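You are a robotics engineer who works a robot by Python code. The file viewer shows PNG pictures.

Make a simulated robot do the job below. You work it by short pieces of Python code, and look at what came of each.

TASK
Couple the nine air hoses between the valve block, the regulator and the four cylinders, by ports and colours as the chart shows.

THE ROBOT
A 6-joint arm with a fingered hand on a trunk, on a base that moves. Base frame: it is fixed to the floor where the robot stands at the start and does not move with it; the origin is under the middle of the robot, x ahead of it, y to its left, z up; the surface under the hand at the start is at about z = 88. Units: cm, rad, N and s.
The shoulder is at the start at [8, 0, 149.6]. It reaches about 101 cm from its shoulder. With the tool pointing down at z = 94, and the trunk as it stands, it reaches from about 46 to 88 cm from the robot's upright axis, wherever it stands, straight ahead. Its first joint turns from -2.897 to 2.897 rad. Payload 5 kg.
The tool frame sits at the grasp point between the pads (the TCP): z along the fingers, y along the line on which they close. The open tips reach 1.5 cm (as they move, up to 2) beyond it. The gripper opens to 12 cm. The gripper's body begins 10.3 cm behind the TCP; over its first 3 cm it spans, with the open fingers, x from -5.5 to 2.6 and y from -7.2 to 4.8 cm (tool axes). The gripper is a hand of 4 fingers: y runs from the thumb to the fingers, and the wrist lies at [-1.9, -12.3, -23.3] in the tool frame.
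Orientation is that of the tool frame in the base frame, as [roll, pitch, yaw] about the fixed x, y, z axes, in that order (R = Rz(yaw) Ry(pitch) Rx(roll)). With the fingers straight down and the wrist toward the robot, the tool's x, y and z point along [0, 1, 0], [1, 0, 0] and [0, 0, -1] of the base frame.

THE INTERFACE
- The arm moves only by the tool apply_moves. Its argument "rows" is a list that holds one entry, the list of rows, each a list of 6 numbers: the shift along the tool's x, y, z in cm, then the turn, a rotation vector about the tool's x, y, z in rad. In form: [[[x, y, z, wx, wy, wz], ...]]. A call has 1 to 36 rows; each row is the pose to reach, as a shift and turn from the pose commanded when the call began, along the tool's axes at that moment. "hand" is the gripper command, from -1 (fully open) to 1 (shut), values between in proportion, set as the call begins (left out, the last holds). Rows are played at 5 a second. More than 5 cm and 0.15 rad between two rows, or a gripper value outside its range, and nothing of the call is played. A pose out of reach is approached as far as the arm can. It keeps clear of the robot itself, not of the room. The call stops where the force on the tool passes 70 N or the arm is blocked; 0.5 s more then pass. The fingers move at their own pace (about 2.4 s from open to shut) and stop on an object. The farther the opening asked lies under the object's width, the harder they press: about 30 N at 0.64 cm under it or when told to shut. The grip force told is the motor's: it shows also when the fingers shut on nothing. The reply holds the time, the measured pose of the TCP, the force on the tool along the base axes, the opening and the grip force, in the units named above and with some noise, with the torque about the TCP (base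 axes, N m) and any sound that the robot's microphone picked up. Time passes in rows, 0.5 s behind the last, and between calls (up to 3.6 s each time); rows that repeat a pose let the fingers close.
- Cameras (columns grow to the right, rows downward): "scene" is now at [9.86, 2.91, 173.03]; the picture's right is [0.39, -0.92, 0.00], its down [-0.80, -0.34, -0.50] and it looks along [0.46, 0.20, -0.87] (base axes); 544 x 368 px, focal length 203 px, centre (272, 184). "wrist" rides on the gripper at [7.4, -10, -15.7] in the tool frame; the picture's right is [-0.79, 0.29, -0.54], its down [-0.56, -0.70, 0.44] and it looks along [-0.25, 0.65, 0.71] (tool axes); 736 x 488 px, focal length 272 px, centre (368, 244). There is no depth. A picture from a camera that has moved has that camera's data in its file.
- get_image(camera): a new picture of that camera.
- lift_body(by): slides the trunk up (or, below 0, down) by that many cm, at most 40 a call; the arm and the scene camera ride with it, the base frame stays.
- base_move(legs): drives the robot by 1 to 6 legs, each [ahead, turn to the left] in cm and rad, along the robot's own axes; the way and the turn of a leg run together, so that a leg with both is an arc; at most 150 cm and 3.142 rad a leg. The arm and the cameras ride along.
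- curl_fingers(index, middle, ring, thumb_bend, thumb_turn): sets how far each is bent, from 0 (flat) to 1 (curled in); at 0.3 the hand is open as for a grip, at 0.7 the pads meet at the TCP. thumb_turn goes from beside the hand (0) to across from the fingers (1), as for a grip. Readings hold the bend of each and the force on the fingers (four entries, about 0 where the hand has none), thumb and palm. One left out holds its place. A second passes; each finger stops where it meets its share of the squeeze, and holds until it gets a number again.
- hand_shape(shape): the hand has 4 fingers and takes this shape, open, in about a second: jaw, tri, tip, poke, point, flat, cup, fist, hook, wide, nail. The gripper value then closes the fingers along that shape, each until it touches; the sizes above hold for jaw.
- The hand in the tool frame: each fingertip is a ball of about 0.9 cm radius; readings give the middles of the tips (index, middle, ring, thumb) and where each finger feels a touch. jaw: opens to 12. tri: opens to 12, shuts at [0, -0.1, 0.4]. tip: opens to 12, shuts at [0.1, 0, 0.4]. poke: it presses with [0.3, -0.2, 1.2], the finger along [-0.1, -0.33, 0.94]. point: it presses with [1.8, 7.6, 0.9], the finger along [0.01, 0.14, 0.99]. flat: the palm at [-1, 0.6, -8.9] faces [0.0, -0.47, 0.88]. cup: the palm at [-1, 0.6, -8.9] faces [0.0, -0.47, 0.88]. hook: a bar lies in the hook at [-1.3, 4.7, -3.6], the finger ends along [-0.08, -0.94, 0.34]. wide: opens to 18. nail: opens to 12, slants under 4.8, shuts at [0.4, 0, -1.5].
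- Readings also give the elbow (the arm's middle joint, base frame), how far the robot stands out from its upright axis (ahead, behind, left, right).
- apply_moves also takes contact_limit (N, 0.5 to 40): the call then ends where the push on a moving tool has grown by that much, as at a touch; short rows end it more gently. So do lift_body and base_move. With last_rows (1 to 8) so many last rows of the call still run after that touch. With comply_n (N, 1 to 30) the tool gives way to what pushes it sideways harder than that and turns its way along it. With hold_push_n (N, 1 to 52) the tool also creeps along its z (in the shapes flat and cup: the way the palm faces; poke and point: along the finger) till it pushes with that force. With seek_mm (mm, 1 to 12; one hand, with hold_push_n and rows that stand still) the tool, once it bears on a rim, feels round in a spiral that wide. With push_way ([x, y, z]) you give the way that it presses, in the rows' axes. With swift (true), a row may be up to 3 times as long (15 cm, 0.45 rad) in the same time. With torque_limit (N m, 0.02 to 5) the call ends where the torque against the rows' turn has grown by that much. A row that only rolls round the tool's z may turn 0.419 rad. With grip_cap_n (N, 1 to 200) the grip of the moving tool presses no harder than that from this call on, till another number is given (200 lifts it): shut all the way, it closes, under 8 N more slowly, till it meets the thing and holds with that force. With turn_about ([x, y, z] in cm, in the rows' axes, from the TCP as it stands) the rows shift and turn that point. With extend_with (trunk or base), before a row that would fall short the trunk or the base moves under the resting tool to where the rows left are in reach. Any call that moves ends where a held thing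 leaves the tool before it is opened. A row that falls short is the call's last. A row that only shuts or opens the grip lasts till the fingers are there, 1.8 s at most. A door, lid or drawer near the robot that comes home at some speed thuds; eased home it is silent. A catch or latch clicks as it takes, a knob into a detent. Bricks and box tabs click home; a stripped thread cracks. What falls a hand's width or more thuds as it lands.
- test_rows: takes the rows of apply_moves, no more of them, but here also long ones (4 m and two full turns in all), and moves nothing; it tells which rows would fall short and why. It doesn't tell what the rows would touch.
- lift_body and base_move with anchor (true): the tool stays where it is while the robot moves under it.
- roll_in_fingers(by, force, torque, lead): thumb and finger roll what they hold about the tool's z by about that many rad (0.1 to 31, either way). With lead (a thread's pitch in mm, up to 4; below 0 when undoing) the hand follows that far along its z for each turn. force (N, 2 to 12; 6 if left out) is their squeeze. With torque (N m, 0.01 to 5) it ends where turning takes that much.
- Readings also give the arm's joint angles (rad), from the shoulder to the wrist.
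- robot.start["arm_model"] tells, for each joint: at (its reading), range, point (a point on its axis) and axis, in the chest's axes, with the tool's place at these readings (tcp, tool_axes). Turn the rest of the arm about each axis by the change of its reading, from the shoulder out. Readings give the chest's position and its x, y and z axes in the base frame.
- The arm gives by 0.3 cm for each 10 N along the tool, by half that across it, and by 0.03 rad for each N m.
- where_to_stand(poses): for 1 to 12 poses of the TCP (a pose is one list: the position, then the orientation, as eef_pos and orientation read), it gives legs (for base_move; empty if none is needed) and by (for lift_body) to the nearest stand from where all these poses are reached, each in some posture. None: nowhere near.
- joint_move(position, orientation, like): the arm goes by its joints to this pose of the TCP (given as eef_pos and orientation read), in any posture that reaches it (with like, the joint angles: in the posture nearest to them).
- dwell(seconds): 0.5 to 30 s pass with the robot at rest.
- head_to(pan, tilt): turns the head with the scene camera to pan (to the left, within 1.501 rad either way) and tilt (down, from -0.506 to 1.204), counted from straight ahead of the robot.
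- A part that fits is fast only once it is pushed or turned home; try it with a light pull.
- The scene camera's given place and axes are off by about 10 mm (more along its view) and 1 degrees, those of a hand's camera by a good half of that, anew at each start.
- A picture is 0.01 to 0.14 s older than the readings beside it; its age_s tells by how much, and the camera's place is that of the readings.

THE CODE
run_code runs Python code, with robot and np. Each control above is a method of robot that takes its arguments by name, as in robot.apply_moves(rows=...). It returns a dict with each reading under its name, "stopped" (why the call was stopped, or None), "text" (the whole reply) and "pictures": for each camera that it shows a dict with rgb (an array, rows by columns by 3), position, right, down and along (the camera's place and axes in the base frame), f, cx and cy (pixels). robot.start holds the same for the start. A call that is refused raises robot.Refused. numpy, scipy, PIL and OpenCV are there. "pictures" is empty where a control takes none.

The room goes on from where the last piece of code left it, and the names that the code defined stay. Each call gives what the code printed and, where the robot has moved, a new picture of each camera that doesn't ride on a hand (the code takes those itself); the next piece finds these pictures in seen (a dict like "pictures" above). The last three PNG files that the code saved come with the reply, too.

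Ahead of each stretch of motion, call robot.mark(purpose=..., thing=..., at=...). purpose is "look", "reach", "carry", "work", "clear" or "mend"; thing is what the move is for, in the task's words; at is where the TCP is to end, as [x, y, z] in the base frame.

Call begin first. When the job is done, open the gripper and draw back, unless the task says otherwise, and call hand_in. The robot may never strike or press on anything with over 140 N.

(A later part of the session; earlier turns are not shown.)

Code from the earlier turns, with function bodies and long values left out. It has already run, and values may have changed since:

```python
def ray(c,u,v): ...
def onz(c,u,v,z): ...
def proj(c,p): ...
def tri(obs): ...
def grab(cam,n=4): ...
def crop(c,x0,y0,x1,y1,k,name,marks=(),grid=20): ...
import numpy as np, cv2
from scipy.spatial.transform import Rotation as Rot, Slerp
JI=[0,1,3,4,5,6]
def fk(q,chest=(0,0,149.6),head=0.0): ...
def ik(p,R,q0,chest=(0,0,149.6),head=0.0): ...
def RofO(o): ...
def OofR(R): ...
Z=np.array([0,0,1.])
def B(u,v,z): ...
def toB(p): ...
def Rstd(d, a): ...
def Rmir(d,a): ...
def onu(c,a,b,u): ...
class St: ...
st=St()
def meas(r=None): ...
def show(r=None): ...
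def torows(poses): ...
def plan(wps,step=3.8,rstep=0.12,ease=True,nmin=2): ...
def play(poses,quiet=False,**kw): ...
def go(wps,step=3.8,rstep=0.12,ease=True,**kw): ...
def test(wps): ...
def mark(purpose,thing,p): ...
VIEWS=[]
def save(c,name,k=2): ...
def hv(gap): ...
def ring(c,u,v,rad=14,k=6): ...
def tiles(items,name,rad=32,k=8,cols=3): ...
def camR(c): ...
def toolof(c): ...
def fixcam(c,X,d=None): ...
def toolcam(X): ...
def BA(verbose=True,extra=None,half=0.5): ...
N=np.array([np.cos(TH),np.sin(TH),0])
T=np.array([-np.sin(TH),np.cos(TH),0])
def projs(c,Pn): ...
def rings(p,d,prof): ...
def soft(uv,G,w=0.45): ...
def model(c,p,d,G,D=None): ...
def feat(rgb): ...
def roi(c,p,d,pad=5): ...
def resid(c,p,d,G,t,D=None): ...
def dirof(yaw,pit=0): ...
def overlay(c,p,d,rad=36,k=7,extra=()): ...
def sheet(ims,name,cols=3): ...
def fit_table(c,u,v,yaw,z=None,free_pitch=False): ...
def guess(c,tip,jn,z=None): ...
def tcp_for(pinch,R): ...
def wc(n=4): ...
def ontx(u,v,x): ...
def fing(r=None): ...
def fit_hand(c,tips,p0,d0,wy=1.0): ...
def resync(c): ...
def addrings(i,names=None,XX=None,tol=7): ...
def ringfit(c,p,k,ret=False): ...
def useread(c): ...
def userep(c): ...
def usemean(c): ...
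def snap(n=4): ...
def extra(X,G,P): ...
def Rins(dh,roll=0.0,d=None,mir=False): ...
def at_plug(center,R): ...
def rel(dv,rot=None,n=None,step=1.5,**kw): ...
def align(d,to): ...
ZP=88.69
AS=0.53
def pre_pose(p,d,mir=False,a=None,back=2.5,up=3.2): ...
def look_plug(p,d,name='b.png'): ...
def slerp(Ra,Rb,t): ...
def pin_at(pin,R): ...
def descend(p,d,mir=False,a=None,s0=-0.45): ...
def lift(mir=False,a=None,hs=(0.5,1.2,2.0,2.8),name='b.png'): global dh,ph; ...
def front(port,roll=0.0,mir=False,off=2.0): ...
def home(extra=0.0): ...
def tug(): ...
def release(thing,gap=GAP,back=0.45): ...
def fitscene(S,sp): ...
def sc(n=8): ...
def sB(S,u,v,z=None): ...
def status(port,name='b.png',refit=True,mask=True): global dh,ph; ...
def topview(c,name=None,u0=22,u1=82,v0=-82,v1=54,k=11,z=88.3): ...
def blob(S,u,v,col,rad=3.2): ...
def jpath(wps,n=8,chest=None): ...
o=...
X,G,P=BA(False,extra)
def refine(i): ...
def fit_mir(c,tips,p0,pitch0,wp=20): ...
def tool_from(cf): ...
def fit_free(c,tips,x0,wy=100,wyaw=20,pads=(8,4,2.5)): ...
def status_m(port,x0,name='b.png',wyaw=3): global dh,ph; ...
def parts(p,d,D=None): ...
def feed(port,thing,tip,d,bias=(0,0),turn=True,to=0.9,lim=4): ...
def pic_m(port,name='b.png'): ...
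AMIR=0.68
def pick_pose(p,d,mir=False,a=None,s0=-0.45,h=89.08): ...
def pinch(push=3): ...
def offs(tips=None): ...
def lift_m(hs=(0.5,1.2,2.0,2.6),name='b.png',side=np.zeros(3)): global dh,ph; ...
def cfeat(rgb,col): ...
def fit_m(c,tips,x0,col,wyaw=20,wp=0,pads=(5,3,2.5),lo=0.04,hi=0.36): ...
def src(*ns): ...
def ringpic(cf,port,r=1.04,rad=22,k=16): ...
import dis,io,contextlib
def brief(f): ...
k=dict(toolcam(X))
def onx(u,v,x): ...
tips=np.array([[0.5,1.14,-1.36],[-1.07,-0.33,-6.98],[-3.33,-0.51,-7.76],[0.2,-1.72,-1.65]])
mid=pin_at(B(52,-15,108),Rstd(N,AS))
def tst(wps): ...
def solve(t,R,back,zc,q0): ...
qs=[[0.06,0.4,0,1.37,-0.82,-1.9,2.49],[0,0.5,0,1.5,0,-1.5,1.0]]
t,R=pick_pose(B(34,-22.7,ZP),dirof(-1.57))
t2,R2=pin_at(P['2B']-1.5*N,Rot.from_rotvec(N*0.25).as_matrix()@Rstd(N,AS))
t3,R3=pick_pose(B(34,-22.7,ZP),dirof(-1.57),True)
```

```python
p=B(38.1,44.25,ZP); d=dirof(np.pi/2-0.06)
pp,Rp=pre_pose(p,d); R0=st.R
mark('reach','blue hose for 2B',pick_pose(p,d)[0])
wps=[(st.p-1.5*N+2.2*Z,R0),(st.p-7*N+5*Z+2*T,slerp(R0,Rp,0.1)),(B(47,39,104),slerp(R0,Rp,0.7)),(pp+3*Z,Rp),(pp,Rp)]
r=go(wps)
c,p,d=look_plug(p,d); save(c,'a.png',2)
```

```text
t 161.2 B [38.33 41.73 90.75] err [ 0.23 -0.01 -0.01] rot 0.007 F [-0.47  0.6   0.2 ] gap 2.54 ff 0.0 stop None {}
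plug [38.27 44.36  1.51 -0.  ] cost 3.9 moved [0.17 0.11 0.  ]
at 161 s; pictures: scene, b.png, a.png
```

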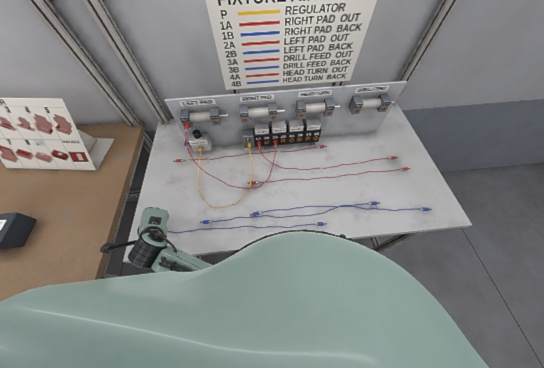

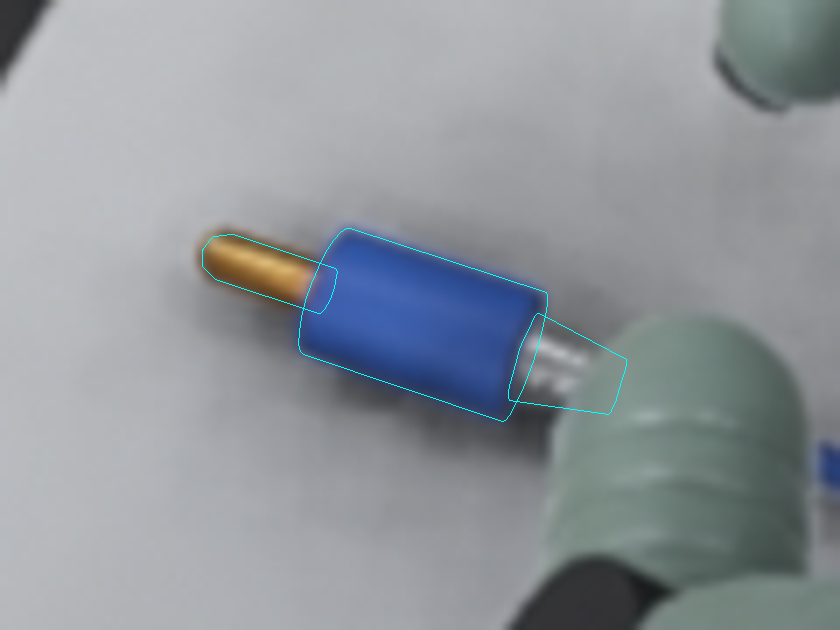

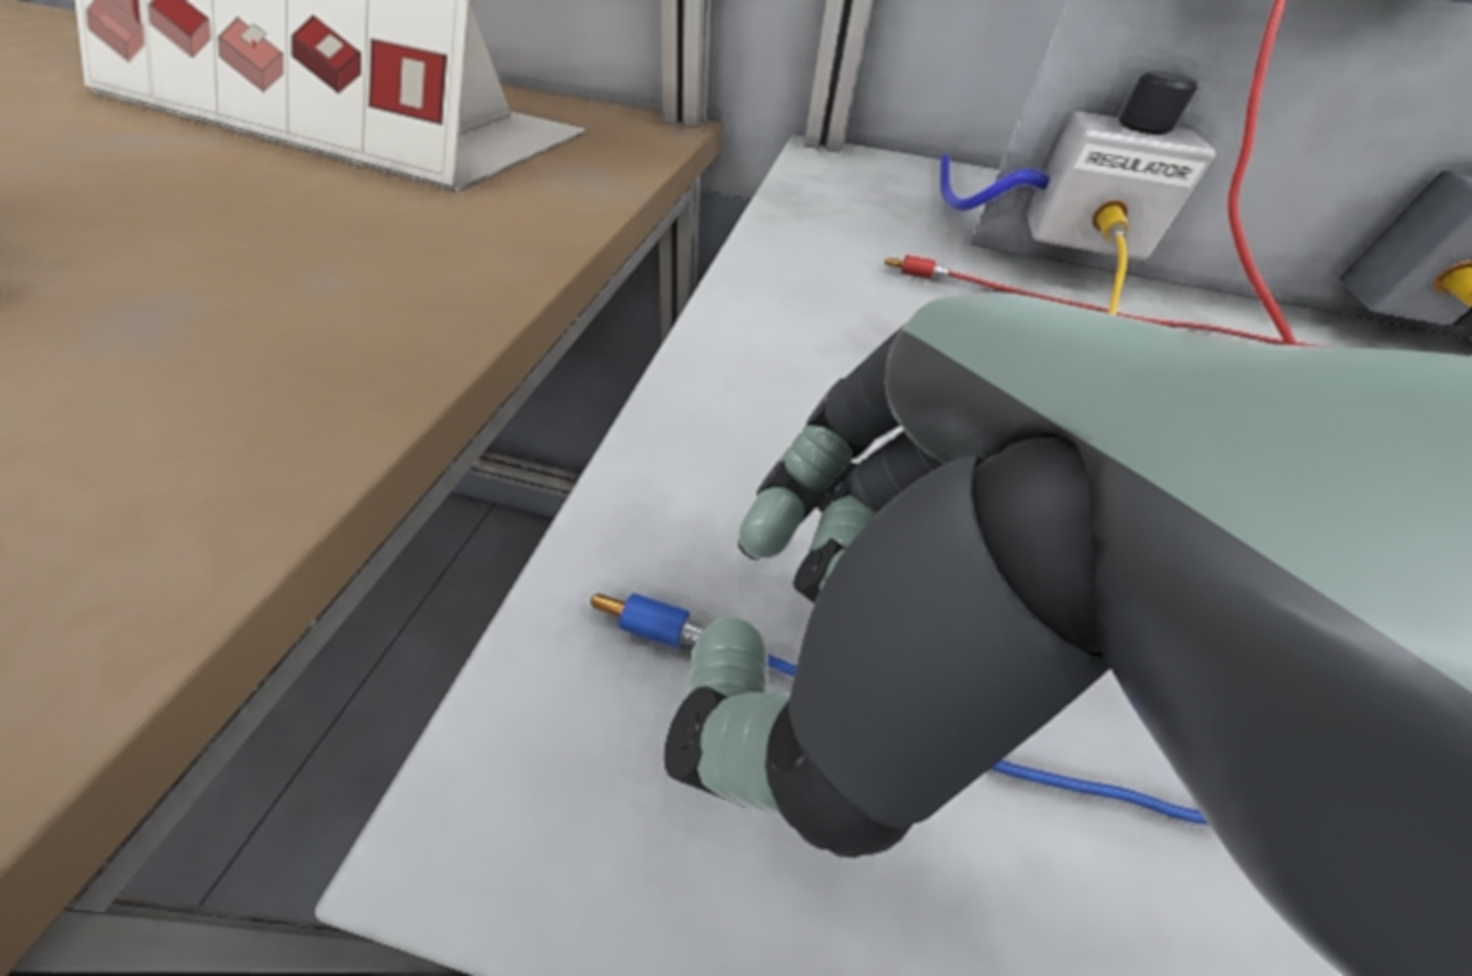

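```python
r=descend(p,d); r=pinch(3); c=lift(); offs()
```

```text
t 162.7 B [38.56 44.26 87.65] err [ 0.15 -0.09  0.17] rot 0.006 F [ 0.13 -0.18  4.5 ] gap 2.56 ff 0.1 stop None {}
['bend: [0.72, 0.93, 0.95, 0.48, 1.0]', 'finger forces: [1.6, 0.1, 0.0, 0.0, 2.7, 0.0]', 'fingertips: [[0.39, 2.22, -1.52], [-1.02, -0.47, -5.64], [-3.35, -0.66, -6.7], [0.28, -2.3, -1.72]]', 'touch: [[-0.29, 1.66, -0.76], -, -, [-0.28, -2.52, -0.7]]']
pinch vs plug: along -0.53 left -0.16 z 89.17
t 164.0 B [38.4  44.33 87.5 ] err [0. 0. 0.] rot 0.000 F [-1.6   0.42  2.9 ] gap 0.93 ff 4.5 stop None {}
['bend: [0.75, 0.95, 0.97, 0.48, 1.0]', 'finger forces: [2.5, 0.0, 0.1, 0.0, 5.0, 0.0]', 'fingertips: [[0.47, 1.13, -1.55], [-1.09, -0.38, -5.9], [-3.26, -0.89, -6.84], [0.27, -1.68, -1.69]]', 'touch: [[0.39, 0.36, -1.29], -, -, [0.05, -1.19, -1.05]]']
tips z [89.07, 89.1]
t 165.2 B [38.43 44.3  90.2 ] err [ 0.03 -0.03 -0.1 ] rot 0.002 F [ 0.59 -1.01 -0.1 ] gap 0.69 ff 6.0 stop None {}
['bend: [0.75, 1.0, 1.0, 0.48, 1.0]', 'finger forces: [5.2, 0.0, 0.0, 0.0, 5.4, 0.0]', 'fingertips: [[0.59, 1.14, -1.51], [-1.17, -0.31, -6.9], [-3.29, -0.56, -7.7], [0.25, -1.57, -1.65]]', 'touch: [[0.44, 0.42, -1.23], -, -, [0.21, -0.87, -1.53]]']
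hand [ 0.6  -0.17 -0.86  0.48 -0.13] 8.3 s0 -0.50
plug ahead of pads 0.48 below 0.55
at 165 s; pictures: scene, b.png
```

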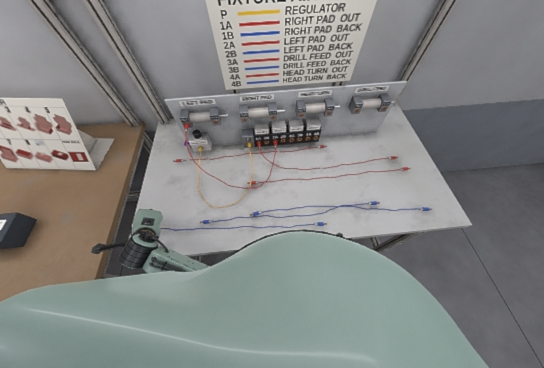

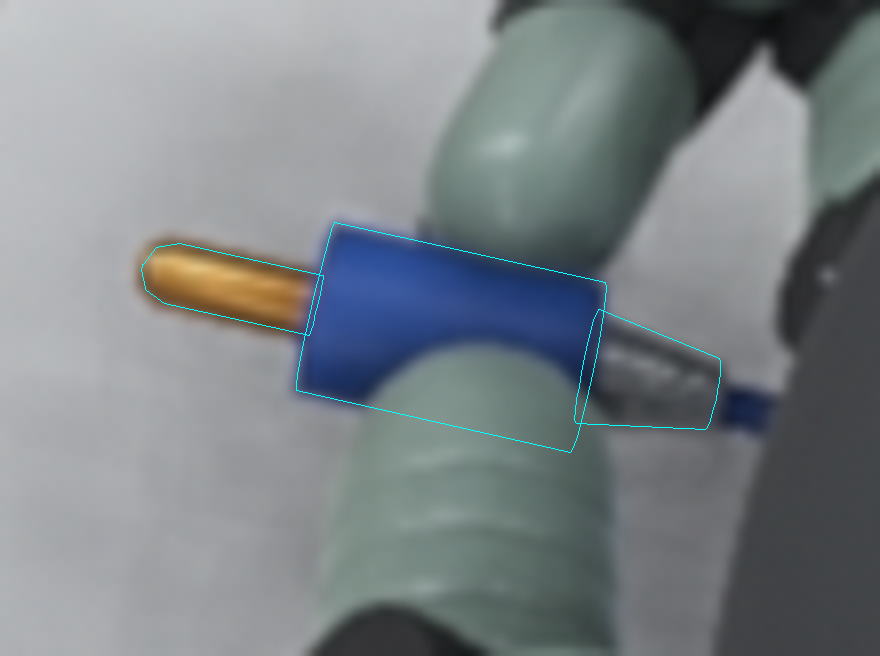

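```python
st.p,st.R=meas(); R0=st.R
pf,Rf=front('2B',roll=0.28,off=2.0)
wps=[at_plug(B(44,39,99),slerp(R0,Rf,0.1)),at_plug(B(52,24,109),slerp(R0,Rf,0.4)),at_plug(B(57,4,107),slerp(R0,Rf,0.75)),at_plug(B(62,-11,99),Rf),(pf-2*N+0.8*Z,Rf),(pf,Rf)]
mark('carry','blue hose to 2B',pf)
r=go(wps,step=3.6); fing()
c,tip,dd=status('2B'); save(c,'a.png',2)
```

```text
t 168.5 B [ 55.26  12.72 107.05] err [-13.03  25.52  14.61] rot 0.666 F [0.05 0.09 0.  ] gap 0.46 ff 5.8 stop None {}
['bend: [0.75, 1.0, 1.0, 0.48, 1.0]', 'finger forces: [7.1, 0.1, 0.0, 0.0, 7.1, 0.0]', 'fingertips: [[0.45, 0.98, -1.45], [-1.14, -0.31, -7.03], [-3.28, -0.48, -7.82], [0.4, -1.59, -1.72]]', 'touch: [[0.37, 0.41, -1.23], -, -, [0.24, -0.9, -1.4]]']
hand [ 0.67 -0.25 -0.95  0.51 -0.04] 12.0
no ring only integers, slices (`:`), ellipsis (`...`), numpy.newaxis (`None`) and integer or boolean arrays are valid indices
tip-port [-15.58  27.09  14.8 ] dir [0.84 0.54 0.04]
at 169 s; pictures: scene, b.png, a.png
```

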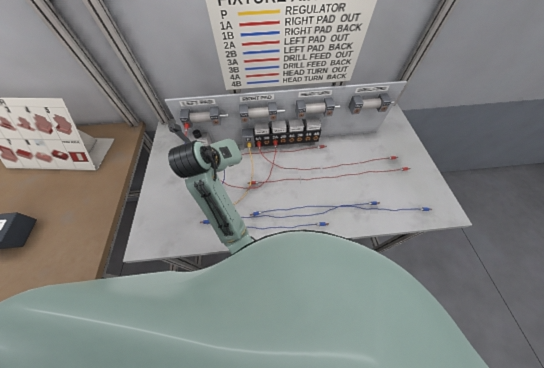

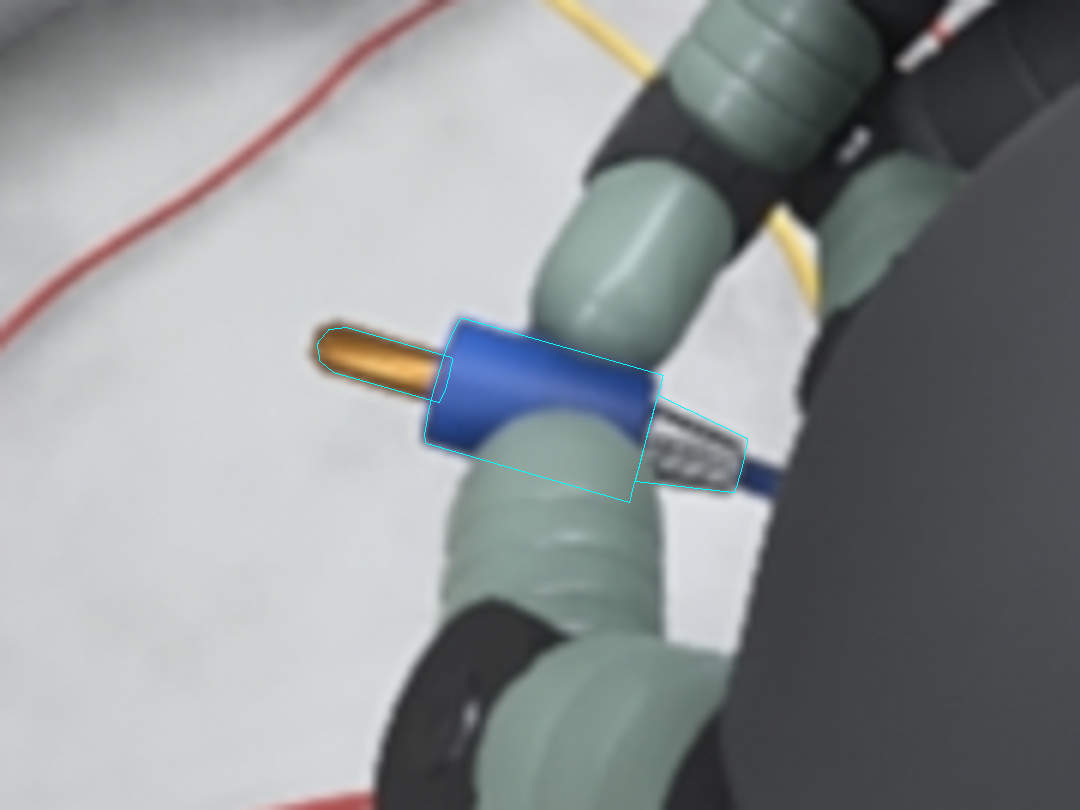

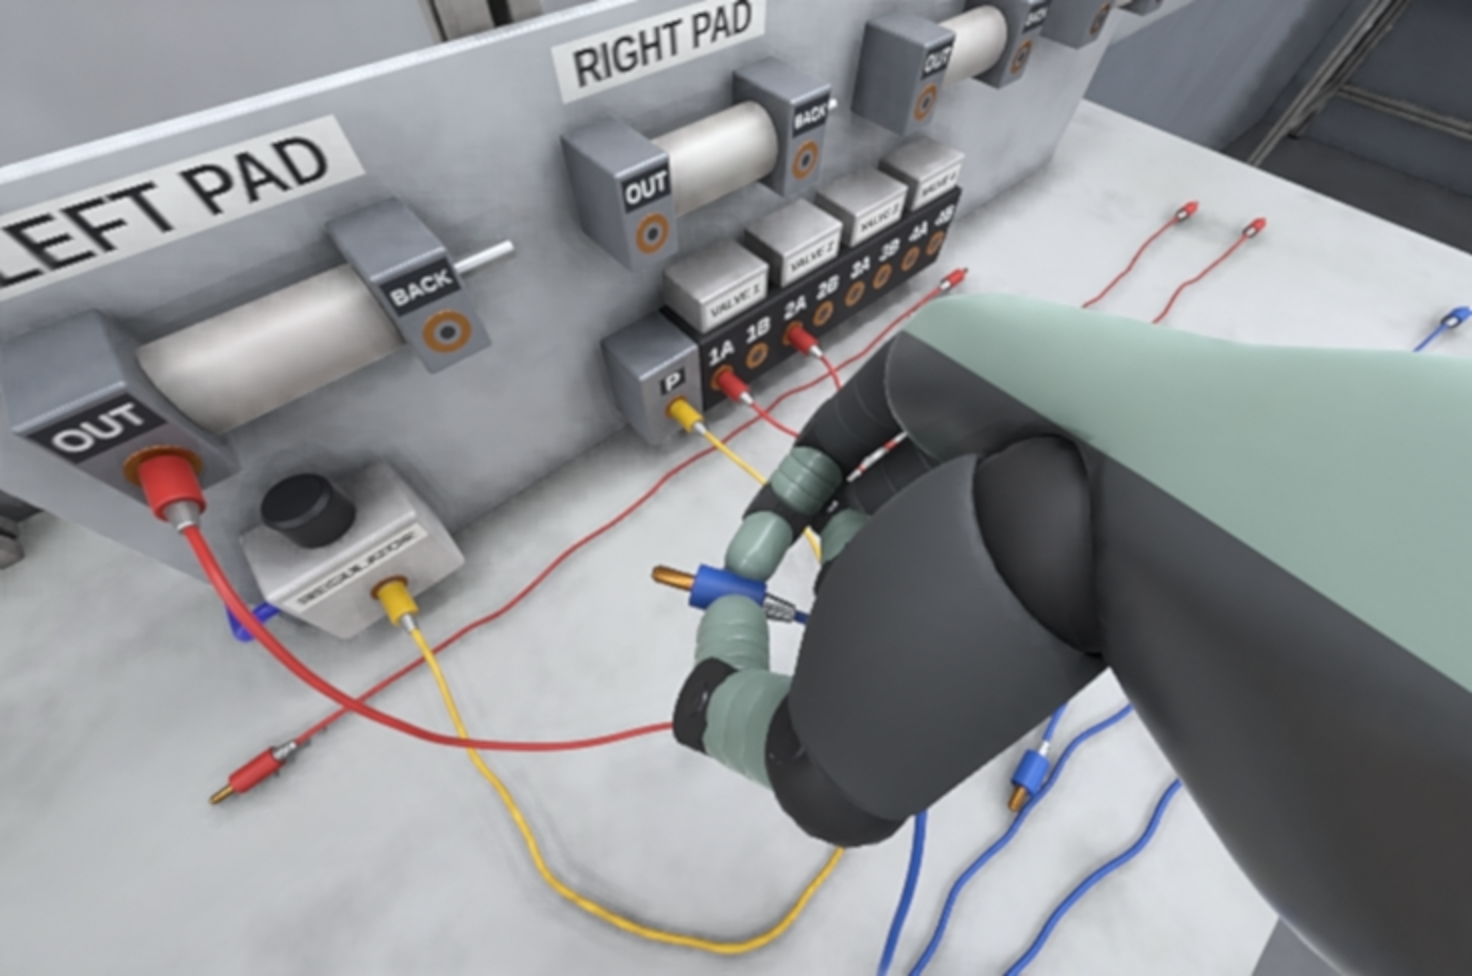

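```python
print(st.log[-1]); o=addrings(len(VIEWS)-1); print(o)
```

```text
t: 168.5
eef_pos: [42.4, 37.66, 107.05]
orientation: [-2.93, -0.534, 0.929]
wrist_force: [0.0, 0.1, 0.0]
moment: [0.04, 0.0, -0.01]
finger_gap: 0.46
finger_force: 5.8
shape: nail
bend: [0.75, 1.0, 1.0, 0.48, 1.0]
finger forces: [7.1, 0.1, 0.0, 0.0, 7.1, 0.0]
fingertips: [[0.45, 0.98, -1.45], [-1.14, -0.31, -7.03], [-3.28, -0.48, -7.82], [0.4, -1.59, -1.72]]
touch: [[0.37, 0.41, -1.23], -, -, [0.24, -0.9, -1.4]]
joint angles: [-0.986, 0.264, 0.0, 2.3, -0.513, -1.998, 1.396]
elbow: [15.92, 12.36, 101.51]
out of reach, approached as far as the arm can: row 14 (row 14: joint 5 at its end (1 is at the shoulder); short by 3.6 cm and 0.105 rad)
joints allow a turn about the tool's z of: [0.0, -2.967]
trunk travel left (down, up): [-67.5, 16.5]
robot x, y, heading: [0.23, 0.2, 0.001]
stands out: [47.9, 29.6, 40.9, 33.8]
chest position: [-0.08, 0.14, 139.84]
chest axes: [[1.0, 0.0, 0.0003], [0.0, 1.0, -0.0005], [-0.0003, 0.0005, 1.0]]
head pan, tilt: [0.403, 1.047]
Traceback (most recent call last):
  File "code94", line 1, in <module>
    print(st.log[-1]); o=addrings(len(VIEWS)-1); print(o)
                         ~~~~~~~~^^^^^^^^^^^^^^
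  File "code24", line 11, in addrings
    a=ringfit(c,P[k],k)
  File "code24", line 16, in ringfit
    ro=RR['c' if k in CYL else 'v']
       ~~^^^^^^^^^^^^^^^^^^^^^^^^^^
IndexError: only integers, slices (`:`), ellipsis (`...`), numpy.newaxis (`None`) and integer or boolean arrays are valid indices
at 169 s; pictures: none, as the robot has not moved
```

```python
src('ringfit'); 
import types
def gl(f):
    out=set()
    def rec(co):
        for i in dis.get_instructions(co):
            if i.opname=='LOAD_GLOBAL': out.add(i.argval)
        for c_ in co.co_consts:
            if isinstance(c_,types.CodeType): rec(c_)
    rec(f.__code__); return out
use={}
for n_,f_ in list(globals().items()):
    if isinstance(f_,types.FunctionType) and f_.__code__.co_filename.startswith('code'):
        for g_ in gl(f_):
            if g_ in globals() and not isinstance(globals()[g_],(types.FunctionType,types.ModuleType,type)): use.setdefault(g_,[]).append(n_)
for g_,v_ in use.items(): print(g_,type(globals()[g_]).__name__,v_[:6])
print(brief(ringfit))
```

```text
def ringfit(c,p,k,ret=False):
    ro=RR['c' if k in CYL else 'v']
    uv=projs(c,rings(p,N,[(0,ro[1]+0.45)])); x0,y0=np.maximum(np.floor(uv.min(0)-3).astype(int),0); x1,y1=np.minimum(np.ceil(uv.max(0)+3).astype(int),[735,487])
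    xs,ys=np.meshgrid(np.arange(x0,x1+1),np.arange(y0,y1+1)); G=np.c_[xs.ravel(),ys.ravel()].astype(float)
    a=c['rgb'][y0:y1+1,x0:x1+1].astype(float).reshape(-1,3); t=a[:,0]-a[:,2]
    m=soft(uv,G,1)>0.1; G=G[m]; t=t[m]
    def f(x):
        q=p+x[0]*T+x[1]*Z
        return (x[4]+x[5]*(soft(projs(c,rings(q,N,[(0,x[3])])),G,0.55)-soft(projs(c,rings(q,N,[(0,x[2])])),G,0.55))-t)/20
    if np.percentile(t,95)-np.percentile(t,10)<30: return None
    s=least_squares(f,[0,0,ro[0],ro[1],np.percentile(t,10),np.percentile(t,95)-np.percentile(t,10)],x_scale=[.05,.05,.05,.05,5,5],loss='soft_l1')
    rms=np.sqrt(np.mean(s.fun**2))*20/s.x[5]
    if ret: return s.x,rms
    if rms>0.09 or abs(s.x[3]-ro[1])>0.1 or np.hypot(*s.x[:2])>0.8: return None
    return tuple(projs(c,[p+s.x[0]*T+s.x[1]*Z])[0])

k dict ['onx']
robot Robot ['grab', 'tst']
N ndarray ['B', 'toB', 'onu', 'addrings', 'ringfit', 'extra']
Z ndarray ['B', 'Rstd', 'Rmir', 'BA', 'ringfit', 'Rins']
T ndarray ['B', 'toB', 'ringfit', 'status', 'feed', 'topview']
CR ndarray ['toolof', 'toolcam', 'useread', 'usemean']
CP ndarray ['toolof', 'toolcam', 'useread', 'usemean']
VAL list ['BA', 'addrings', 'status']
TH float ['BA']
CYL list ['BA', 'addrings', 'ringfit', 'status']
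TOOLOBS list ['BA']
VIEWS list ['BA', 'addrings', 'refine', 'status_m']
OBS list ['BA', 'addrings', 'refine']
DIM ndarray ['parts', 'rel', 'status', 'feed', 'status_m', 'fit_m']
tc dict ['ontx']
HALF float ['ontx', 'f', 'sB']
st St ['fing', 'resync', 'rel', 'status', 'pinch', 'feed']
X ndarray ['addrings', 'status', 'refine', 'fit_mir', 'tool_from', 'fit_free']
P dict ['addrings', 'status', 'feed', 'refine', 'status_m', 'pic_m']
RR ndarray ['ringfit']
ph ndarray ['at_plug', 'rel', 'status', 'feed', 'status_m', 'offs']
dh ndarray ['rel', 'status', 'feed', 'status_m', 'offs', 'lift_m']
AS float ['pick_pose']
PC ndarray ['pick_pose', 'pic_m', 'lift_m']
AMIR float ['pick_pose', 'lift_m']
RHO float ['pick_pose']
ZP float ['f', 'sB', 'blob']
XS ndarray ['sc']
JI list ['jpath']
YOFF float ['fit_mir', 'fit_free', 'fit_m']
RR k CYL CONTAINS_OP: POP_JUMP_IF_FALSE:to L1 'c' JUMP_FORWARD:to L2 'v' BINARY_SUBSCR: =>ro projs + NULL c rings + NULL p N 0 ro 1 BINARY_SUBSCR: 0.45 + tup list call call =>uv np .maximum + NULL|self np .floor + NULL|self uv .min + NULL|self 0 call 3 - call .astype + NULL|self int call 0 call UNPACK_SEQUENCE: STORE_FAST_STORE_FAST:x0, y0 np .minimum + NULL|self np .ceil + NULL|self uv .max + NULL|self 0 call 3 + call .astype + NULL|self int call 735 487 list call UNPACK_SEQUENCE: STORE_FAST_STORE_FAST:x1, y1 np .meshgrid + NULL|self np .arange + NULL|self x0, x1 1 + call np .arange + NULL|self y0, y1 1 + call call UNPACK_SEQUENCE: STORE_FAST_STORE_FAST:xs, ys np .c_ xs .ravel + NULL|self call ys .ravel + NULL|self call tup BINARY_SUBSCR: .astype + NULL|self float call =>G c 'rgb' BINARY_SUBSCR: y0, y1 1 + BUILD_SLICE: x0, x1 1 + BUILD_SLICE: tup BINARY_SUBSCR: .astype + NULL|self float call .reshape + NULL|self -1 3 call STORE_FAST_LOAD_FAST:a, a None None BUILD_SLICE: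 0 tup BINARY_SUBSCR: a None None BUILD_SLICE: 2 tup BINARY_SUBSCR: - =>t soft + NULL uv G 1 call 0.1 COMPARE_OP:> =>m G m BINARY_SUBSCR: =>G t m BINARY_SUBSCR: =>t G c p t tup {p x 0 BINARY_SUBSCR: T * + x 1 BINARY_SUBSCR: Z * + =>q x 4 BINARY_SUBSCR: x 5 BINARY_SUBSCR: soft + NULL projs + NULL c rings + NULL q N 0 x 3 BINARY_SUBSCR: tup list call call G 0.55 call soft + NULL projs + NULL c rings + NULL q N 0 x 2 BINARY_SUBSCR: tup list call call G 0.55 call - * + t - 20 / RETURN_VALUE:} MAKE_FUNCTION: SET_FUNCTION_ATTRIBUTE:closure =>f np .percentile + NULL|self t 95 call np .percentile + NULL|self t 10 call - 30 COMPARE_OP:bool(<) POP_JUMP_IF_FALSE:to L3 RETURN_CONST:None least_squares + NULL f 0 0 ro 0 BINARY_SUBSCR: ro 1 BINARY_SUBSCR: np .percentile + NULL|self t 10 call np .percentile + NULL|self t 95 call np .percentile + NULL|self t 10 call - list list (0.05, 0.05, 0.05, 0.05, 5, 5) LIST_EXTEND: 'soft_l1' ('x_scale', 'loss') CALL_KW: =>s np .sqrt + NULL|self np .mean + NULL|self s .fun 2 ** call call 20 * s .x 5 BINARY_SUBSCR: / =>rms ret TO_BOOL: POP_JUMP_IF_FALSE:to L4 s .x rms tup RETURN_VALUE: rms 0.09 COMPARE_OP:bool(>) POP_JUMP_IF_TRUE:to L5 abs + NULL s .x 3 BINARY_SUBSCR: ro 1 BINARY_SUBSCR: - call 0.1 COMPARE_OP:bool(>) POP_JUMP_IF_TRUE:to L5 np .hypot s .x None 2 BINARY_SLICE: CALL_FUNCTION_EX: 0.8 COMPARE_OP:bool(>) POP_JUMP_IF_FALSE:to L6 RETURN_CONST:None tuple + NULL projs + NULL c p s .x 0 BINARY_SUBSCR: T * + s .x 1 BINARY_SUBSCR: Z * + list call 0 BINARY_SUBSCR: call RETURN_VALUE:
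at 169 s; pictures: none, as the robot has not moved
```

```python
RR={'c':(0.65,1.04),'v':(0.65,1.04)}
cf=fixcam(VIEWS[-1],X)
for q_ in ['LPb','RPo','RPb','HTo','1B','2B','3A','3B']:
    x_,rms=ringfit(cf,P[q_],q_,True); print(q_,x_[:4],round(rms,3))
def check(wps,step=3.8,rstep=0.12,ease=True,verbose=False):
    ps=plan(wps,step,rstep,ease); q=np.array(st.r['joint angles']); ch=st.r['chest position']; hd=st.r['robot x, y, heading'][2]; Q=[];E=[];EL=[]
    for (p_,R_) in ps:
        q,e=ik(p_,R_,q,ch,hd); Q.append(q[JI]); E.append(e); EL.append(toB(fk(q,ch,hd)[2][3]))
    Q=np.array(Q); EL=np.array(EL); print('rows',len(ps),'qmin',Q.min(0),'qmax',Q.max(0),'err %.1f'%max(E),'elbow zmin %.0f umax %.0f'%(EL[:,2].min(),EL[:,0].max()))
    if verbose: print(Q.round(2))
    sub=ps if len(ps)<=36 else [ps[int(round(i))] for i in np.linspace(0,len(ps)-1,36)]
    t=robot.test_rows(rows=[torows(sub)])['text'].split('\n')[0]; ok=t.startswith('every row')
    if not ok: print(t[:400])
    return ok
def gos(wps,step=3.6,rstep=0.12,ease=True,**kw):
    if not check(wps,step,rstep,ease): raise RuntimeError('path falls short')
    return go(wps,step=step,rstep=rstep,ease=ease,**kw)
st.p,st.R=meas(); R0=st.R
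pf,Rf=front('2B',roll=0.28,off=2.0)
wps=[at_plug(B(60,3,103),slerp(R0,Rf,0.3)),at_plug(B(64,-9,98),slerp(R0,Rf,0.8)),(pf-1.5*N+0.8*Z,Rf),(pf,Rf)]
check(wps,verbose=True)
```

```text
LPb [-0.01  0.02  0.58  1.04] 0.04
RPo [-0.01  0.    0.56  1.05] 0.041
RPb [-0.03 -0.01  0.53  1.06] 0.054
HTo [-0.06 -0.01  0.51  1.06] 0.077
1B [-0.03  0.01  0.36  1.17] 0.073
2B [-0.04 -0.    0.31  1.17] 0.085
3A [-0.03 -0.01  0.29  1.17] 0.075
3B [-0.04 -0.01  0.28  1.16] 0.083
rows 11 qmin [-0.96  0.21  1.72 -0.5  -1.98  1.4 ] qmax [-0.45  0.32  2.29 -0.39 -1.6   1.7 ] err 0.0 elbow zmin 101 umax 24
[[-0.96  0.25  2.29 -0.5  -1.98  1.4 ]
 [-0.9   0.24  2.26 -0.48 -1.94  1.42]
 [-0.83  0.22  2.23 -0.45 -1.9   1.44]
 [-0.76  0.21  2.18 -0.42 -1.85  1.45]
 [-0.69  0.21  2.14 -0.41 -1.82  1.48]
 [-0.62  0.22  2.09 -0.4  -1.79  1.51]
 [-0.56  0.23  2.04 -0.39 -1.76  1.54]
 [-0.51  0.25  1.96 -0.39 -1.73  1.59]
 [-0.46  0.27  1.86 -0.39 -1.67  1.63]
 [-0.45  0.3   1.77 -0.39 -1.63  1.69]
 [-0.45  0.32  1.72 -0.39 -1.6   1.7 ]]
at 169 s; pictures: scene
```

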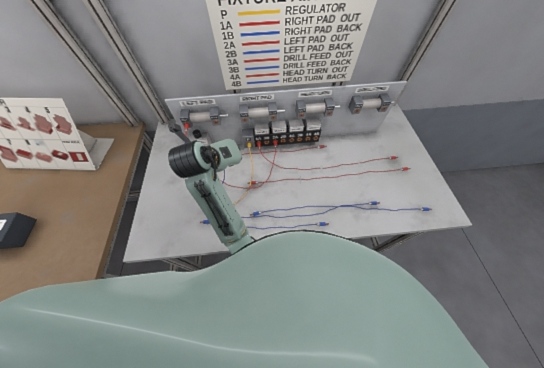

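```python
RR={'c':(0.57,1.04),'v':(0.5,1.09)}
r=gos(wps); fing()
c,tip,dd=status('2B'); save(c,'a.png',2)
```

```text
rows 12 qmin [-0.96  0.21  1.72 -0.5  -1.98  1.4 ] qmax [-0.45  0.32  2.29 -0.39 -1.6   1.7 ] err 0.0 elbow zmin 101 umax 24
t 171.8 B [ 68.11 -12.89  91.83] err [-0.21 -0.03 -0.48] rot 0.007 F [-0.12  0.41 -0.6 ] gap 0.45 ff 6.6 stop None {}
['bend: [0.75, 1.0, 1.0, 0.48, 1.0]', 'finger forces: [8.3, 0.0, 0.1, 0.1, 8.3, 0.0]', 'fingertips: [[0.45, 0.98, -1.45], [-1.08, -0.32, -6.94], [-3.28, -0.48, -7.82], [0.27, -1.6, -1.63]]', 'touch: [[0.42, 0.35, -1.23], -, -, [0.24, -0.89, -1.2]]']
hand [ 0.65 -0.26 -0.95  0.53 -0.04] 20.3
ring [-0.05 -0.14  0.49  1.12] rms 0.10 px [ 0.83 -0.02]
tip-port [-2.33  0.07 -0.61] dir [ 1.    0.01 -0.02]
at 172 s; pictures: scene, b.png, a.png
```

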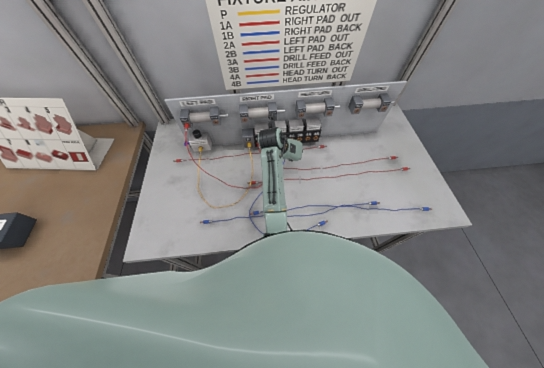

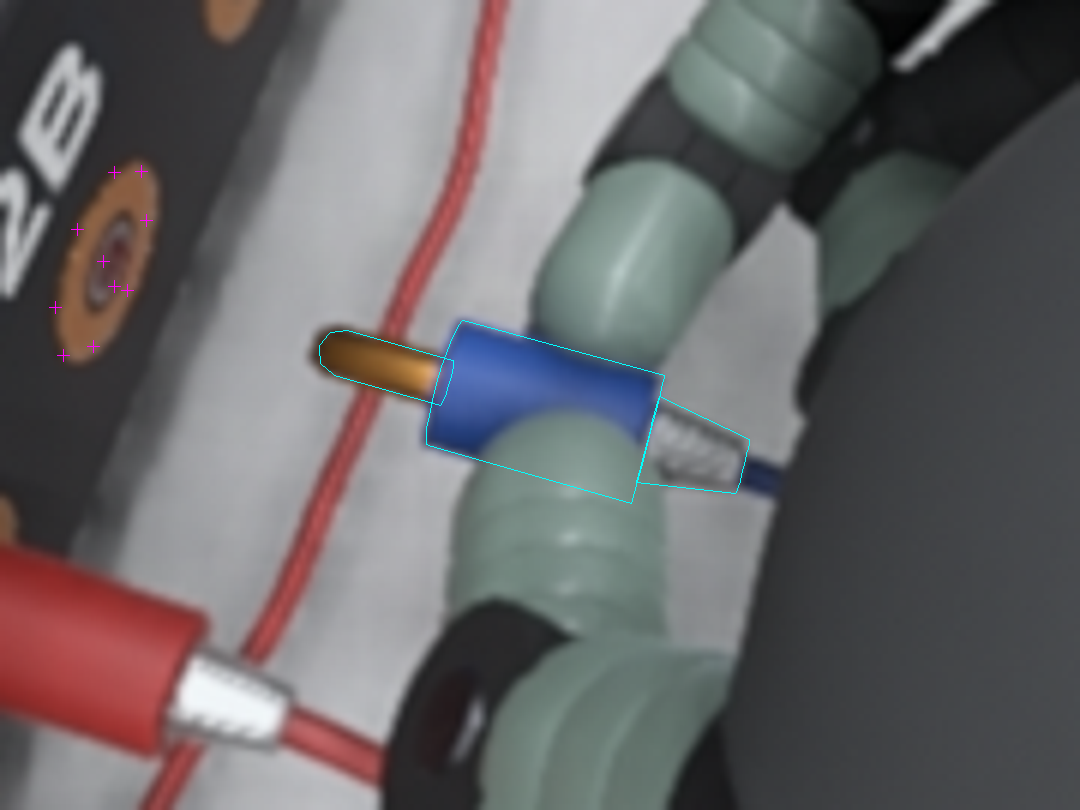

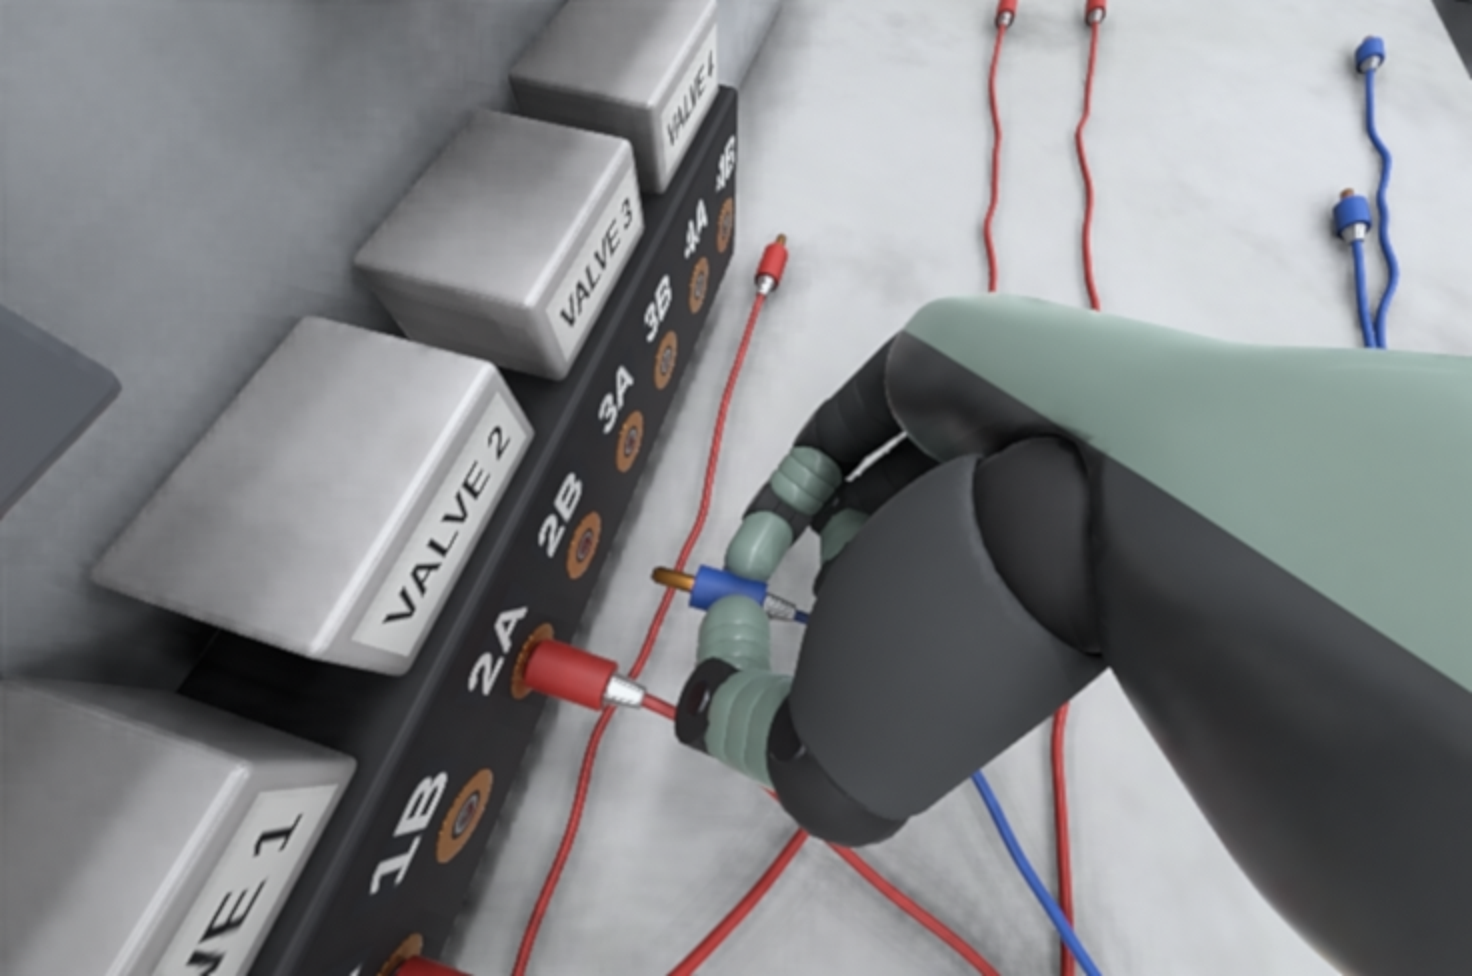

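```python
dep=feed('2B','blue hose into 2B',tip,dd,bias=(-0.08,-0.05)); fing()
c,tip,dd=status('2B')
```

```text
t 174.5 B [ 71.01 -13.07  92.45] err [0. 0. 0.] rot 0.000 F [-0.19  0.9   1.3 ] gap 0.43 ff 9.5 stop stopped in row 9: the force on the tool changed by as much as was asked; the commanded pose now lies on the row's line, as far along as the tool got {}
depth 0.55
['bend: [0.75, 1.0, 1.0, 0.48, 1.0]', 'finger forces: [9.4, 0.0, 0.1, 0.0, 9.4, 0.1]', 'fingertips: [[0.45, 0.98, -1.45], [-1.08, -0.32, -6.94], [-3.28, -0.48, -7.82], [0.27, -1.6, -1.63]]', 'touch: [[0.34, 0.45, -0.85], -, -, [0.41, -0.92, -0.97]]']
hand [ 0.51 -0.26 -0.86  0.53 -0.05] 12.6
ring [-0.09 -0.08 -0.    1.17] rms 0.39 px [ 0.61 -1.06]
tip-port [ 0.47 -0.1  -0.06] dir [1.   0.01 0.01]
at 174 s; pictures: scene, b.png
```

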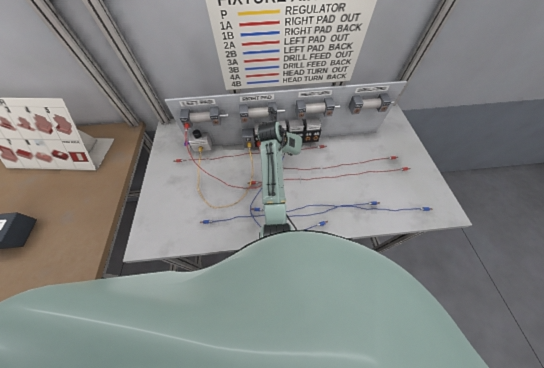

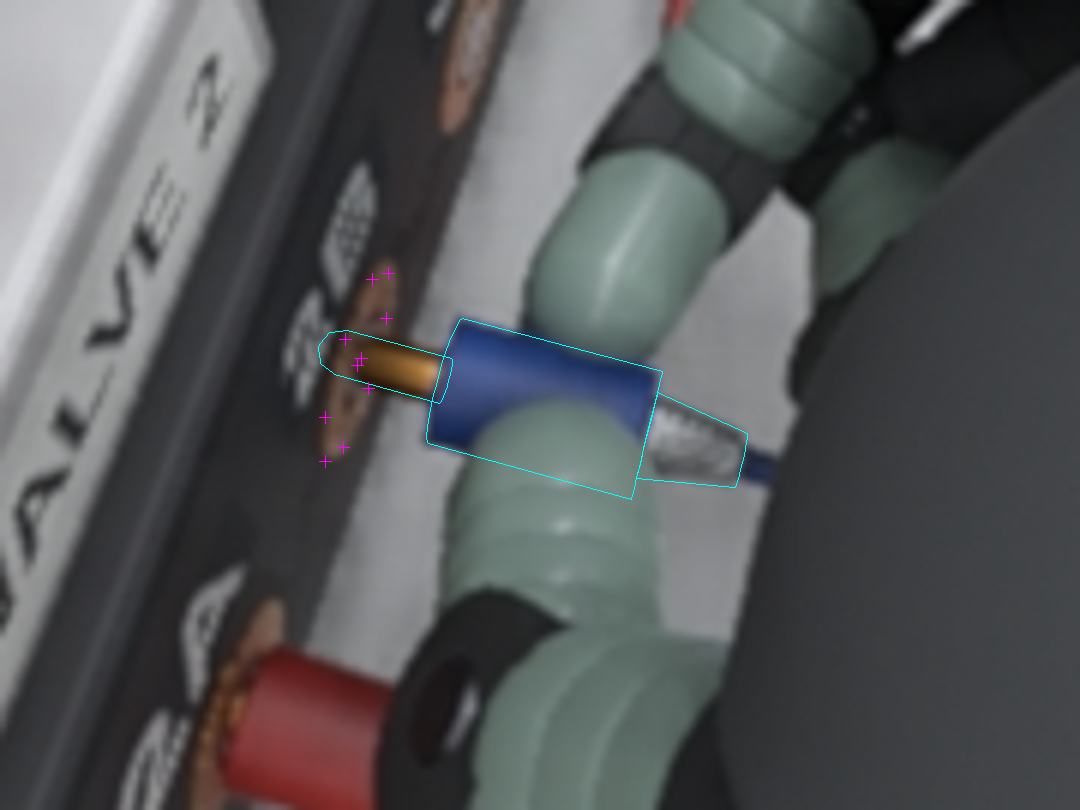

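```python
r=home()
if r.get('heard') and 'snap' in str(r['heard']):
    r=tug(); fing()
c,tip,dd=status('2B')
```

```text
t 176.4 B [ 72.18 -13.03  92.47] err [-0.88  0.04  0.02] rot 0.006 F [-17.79   3.11   2.9 ] gap 0.45 ff 30.4 stop None {'heard': 'snap'}
['bend: [0.74, 1.0, 1.0, 0.48, 1.0]', 'finger forces: [28.3, 0.0, 0.0, 0.0, 30.1, 0.0]', 'fingertips: [[0.45, 0.98, -1.45], [-1.08, -0.32, -6.94], [-3.28, -0.48, -7.82], [0.07, -1.46, -1.71]]', 'touch: [[0.22, 0.38, -0.77], -, -, [0.15, -0.93, -0.96]]', 'heard: snap']
depth 1.72
t 177.7 B [ 71.53 -13.06  92.31] err [ 0.22  0.01 -0.14] rot 0.004 F [11.01  1.39  0.1 ] gap 0.2 ff 30.7 stop None {}
['bend: [0.75, 1.0, 1.0, 0.48, 1.0]', 'finger forces: [27.8, 0.1, 0.0, 0.0, 27.2, 0.0]', 'fingertips: [[0.53, 0.87, -1.33], [-1.08, -0.32, -6.94], [-3.28, -0.48, -7.82], [0.3, -1.62, -1.56]]', 'touch: [[0.38, 0.36, -0.82], -, -, [0.27, -0.95, -0.93]]']
hand [ 0.47 -0.32 -0.95  0.52 -0.03] 15.8
ring [-0.19 -0.88  0.    1.21] rms 0.41 px [1.9  0.94]
tip-port [ 0.95  0.04 -0.08] dir [ 1. -0.  0.]
at 178 s; pictures: scene, b.png
```

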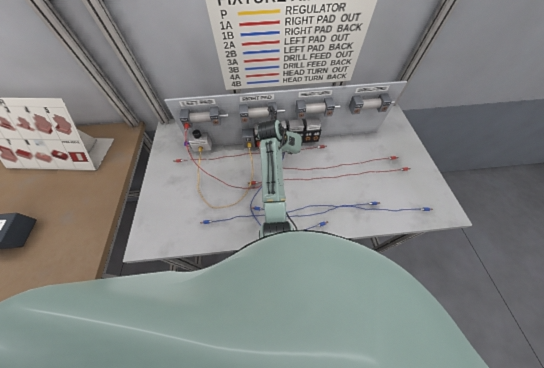

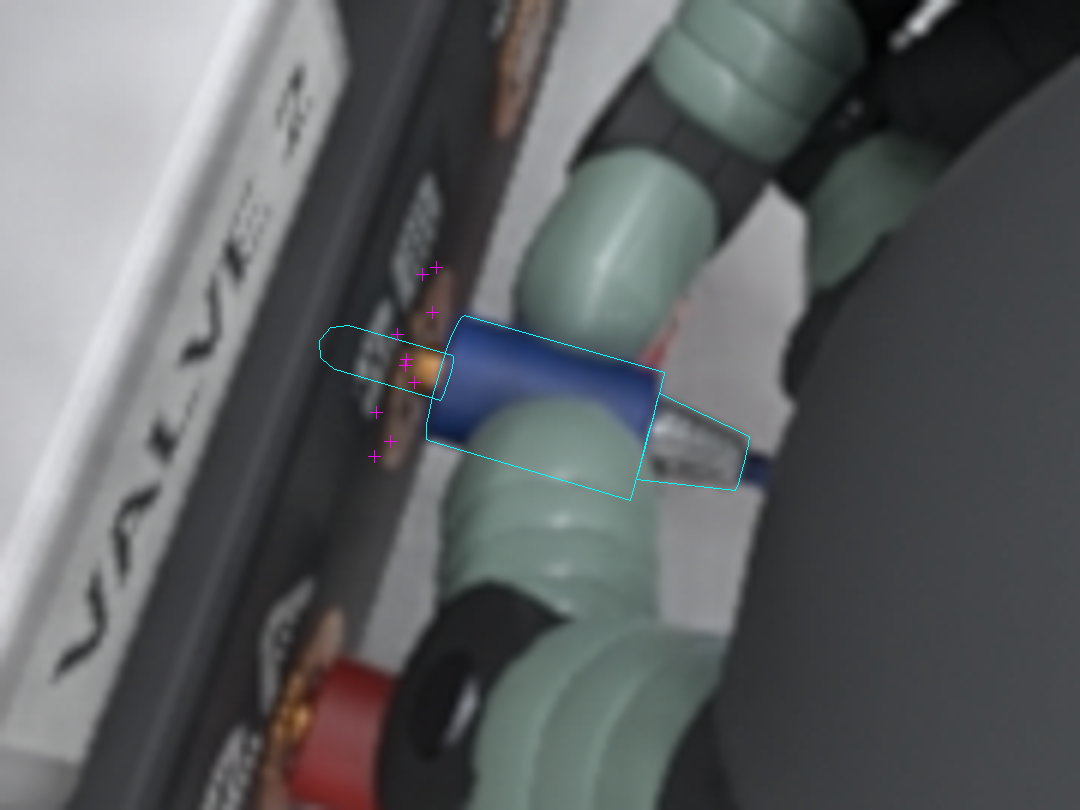

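```python
r=release('blue hose at 2B'); show()
c=snap(); cf=fixcam(c,X); overlay(cf,P['2B']-1.2*N,N,rad=70,k=7,extra=list(rings(P['2B'],N,[(0,1.04)])[::2])).save('a.png')
S=sc(); topview(S,'c.png',u0=15)
```

```text
gap 2.7
t 179.0 B [ 71.6  -12.96  92.48] err [0. 0. 0.] rot 0.000 F [-0.53  0.29 -0.2 ] gap 2.7 ff 0.1 stop None {}
at 179 s; pictures: scene, a.png, c.png
```

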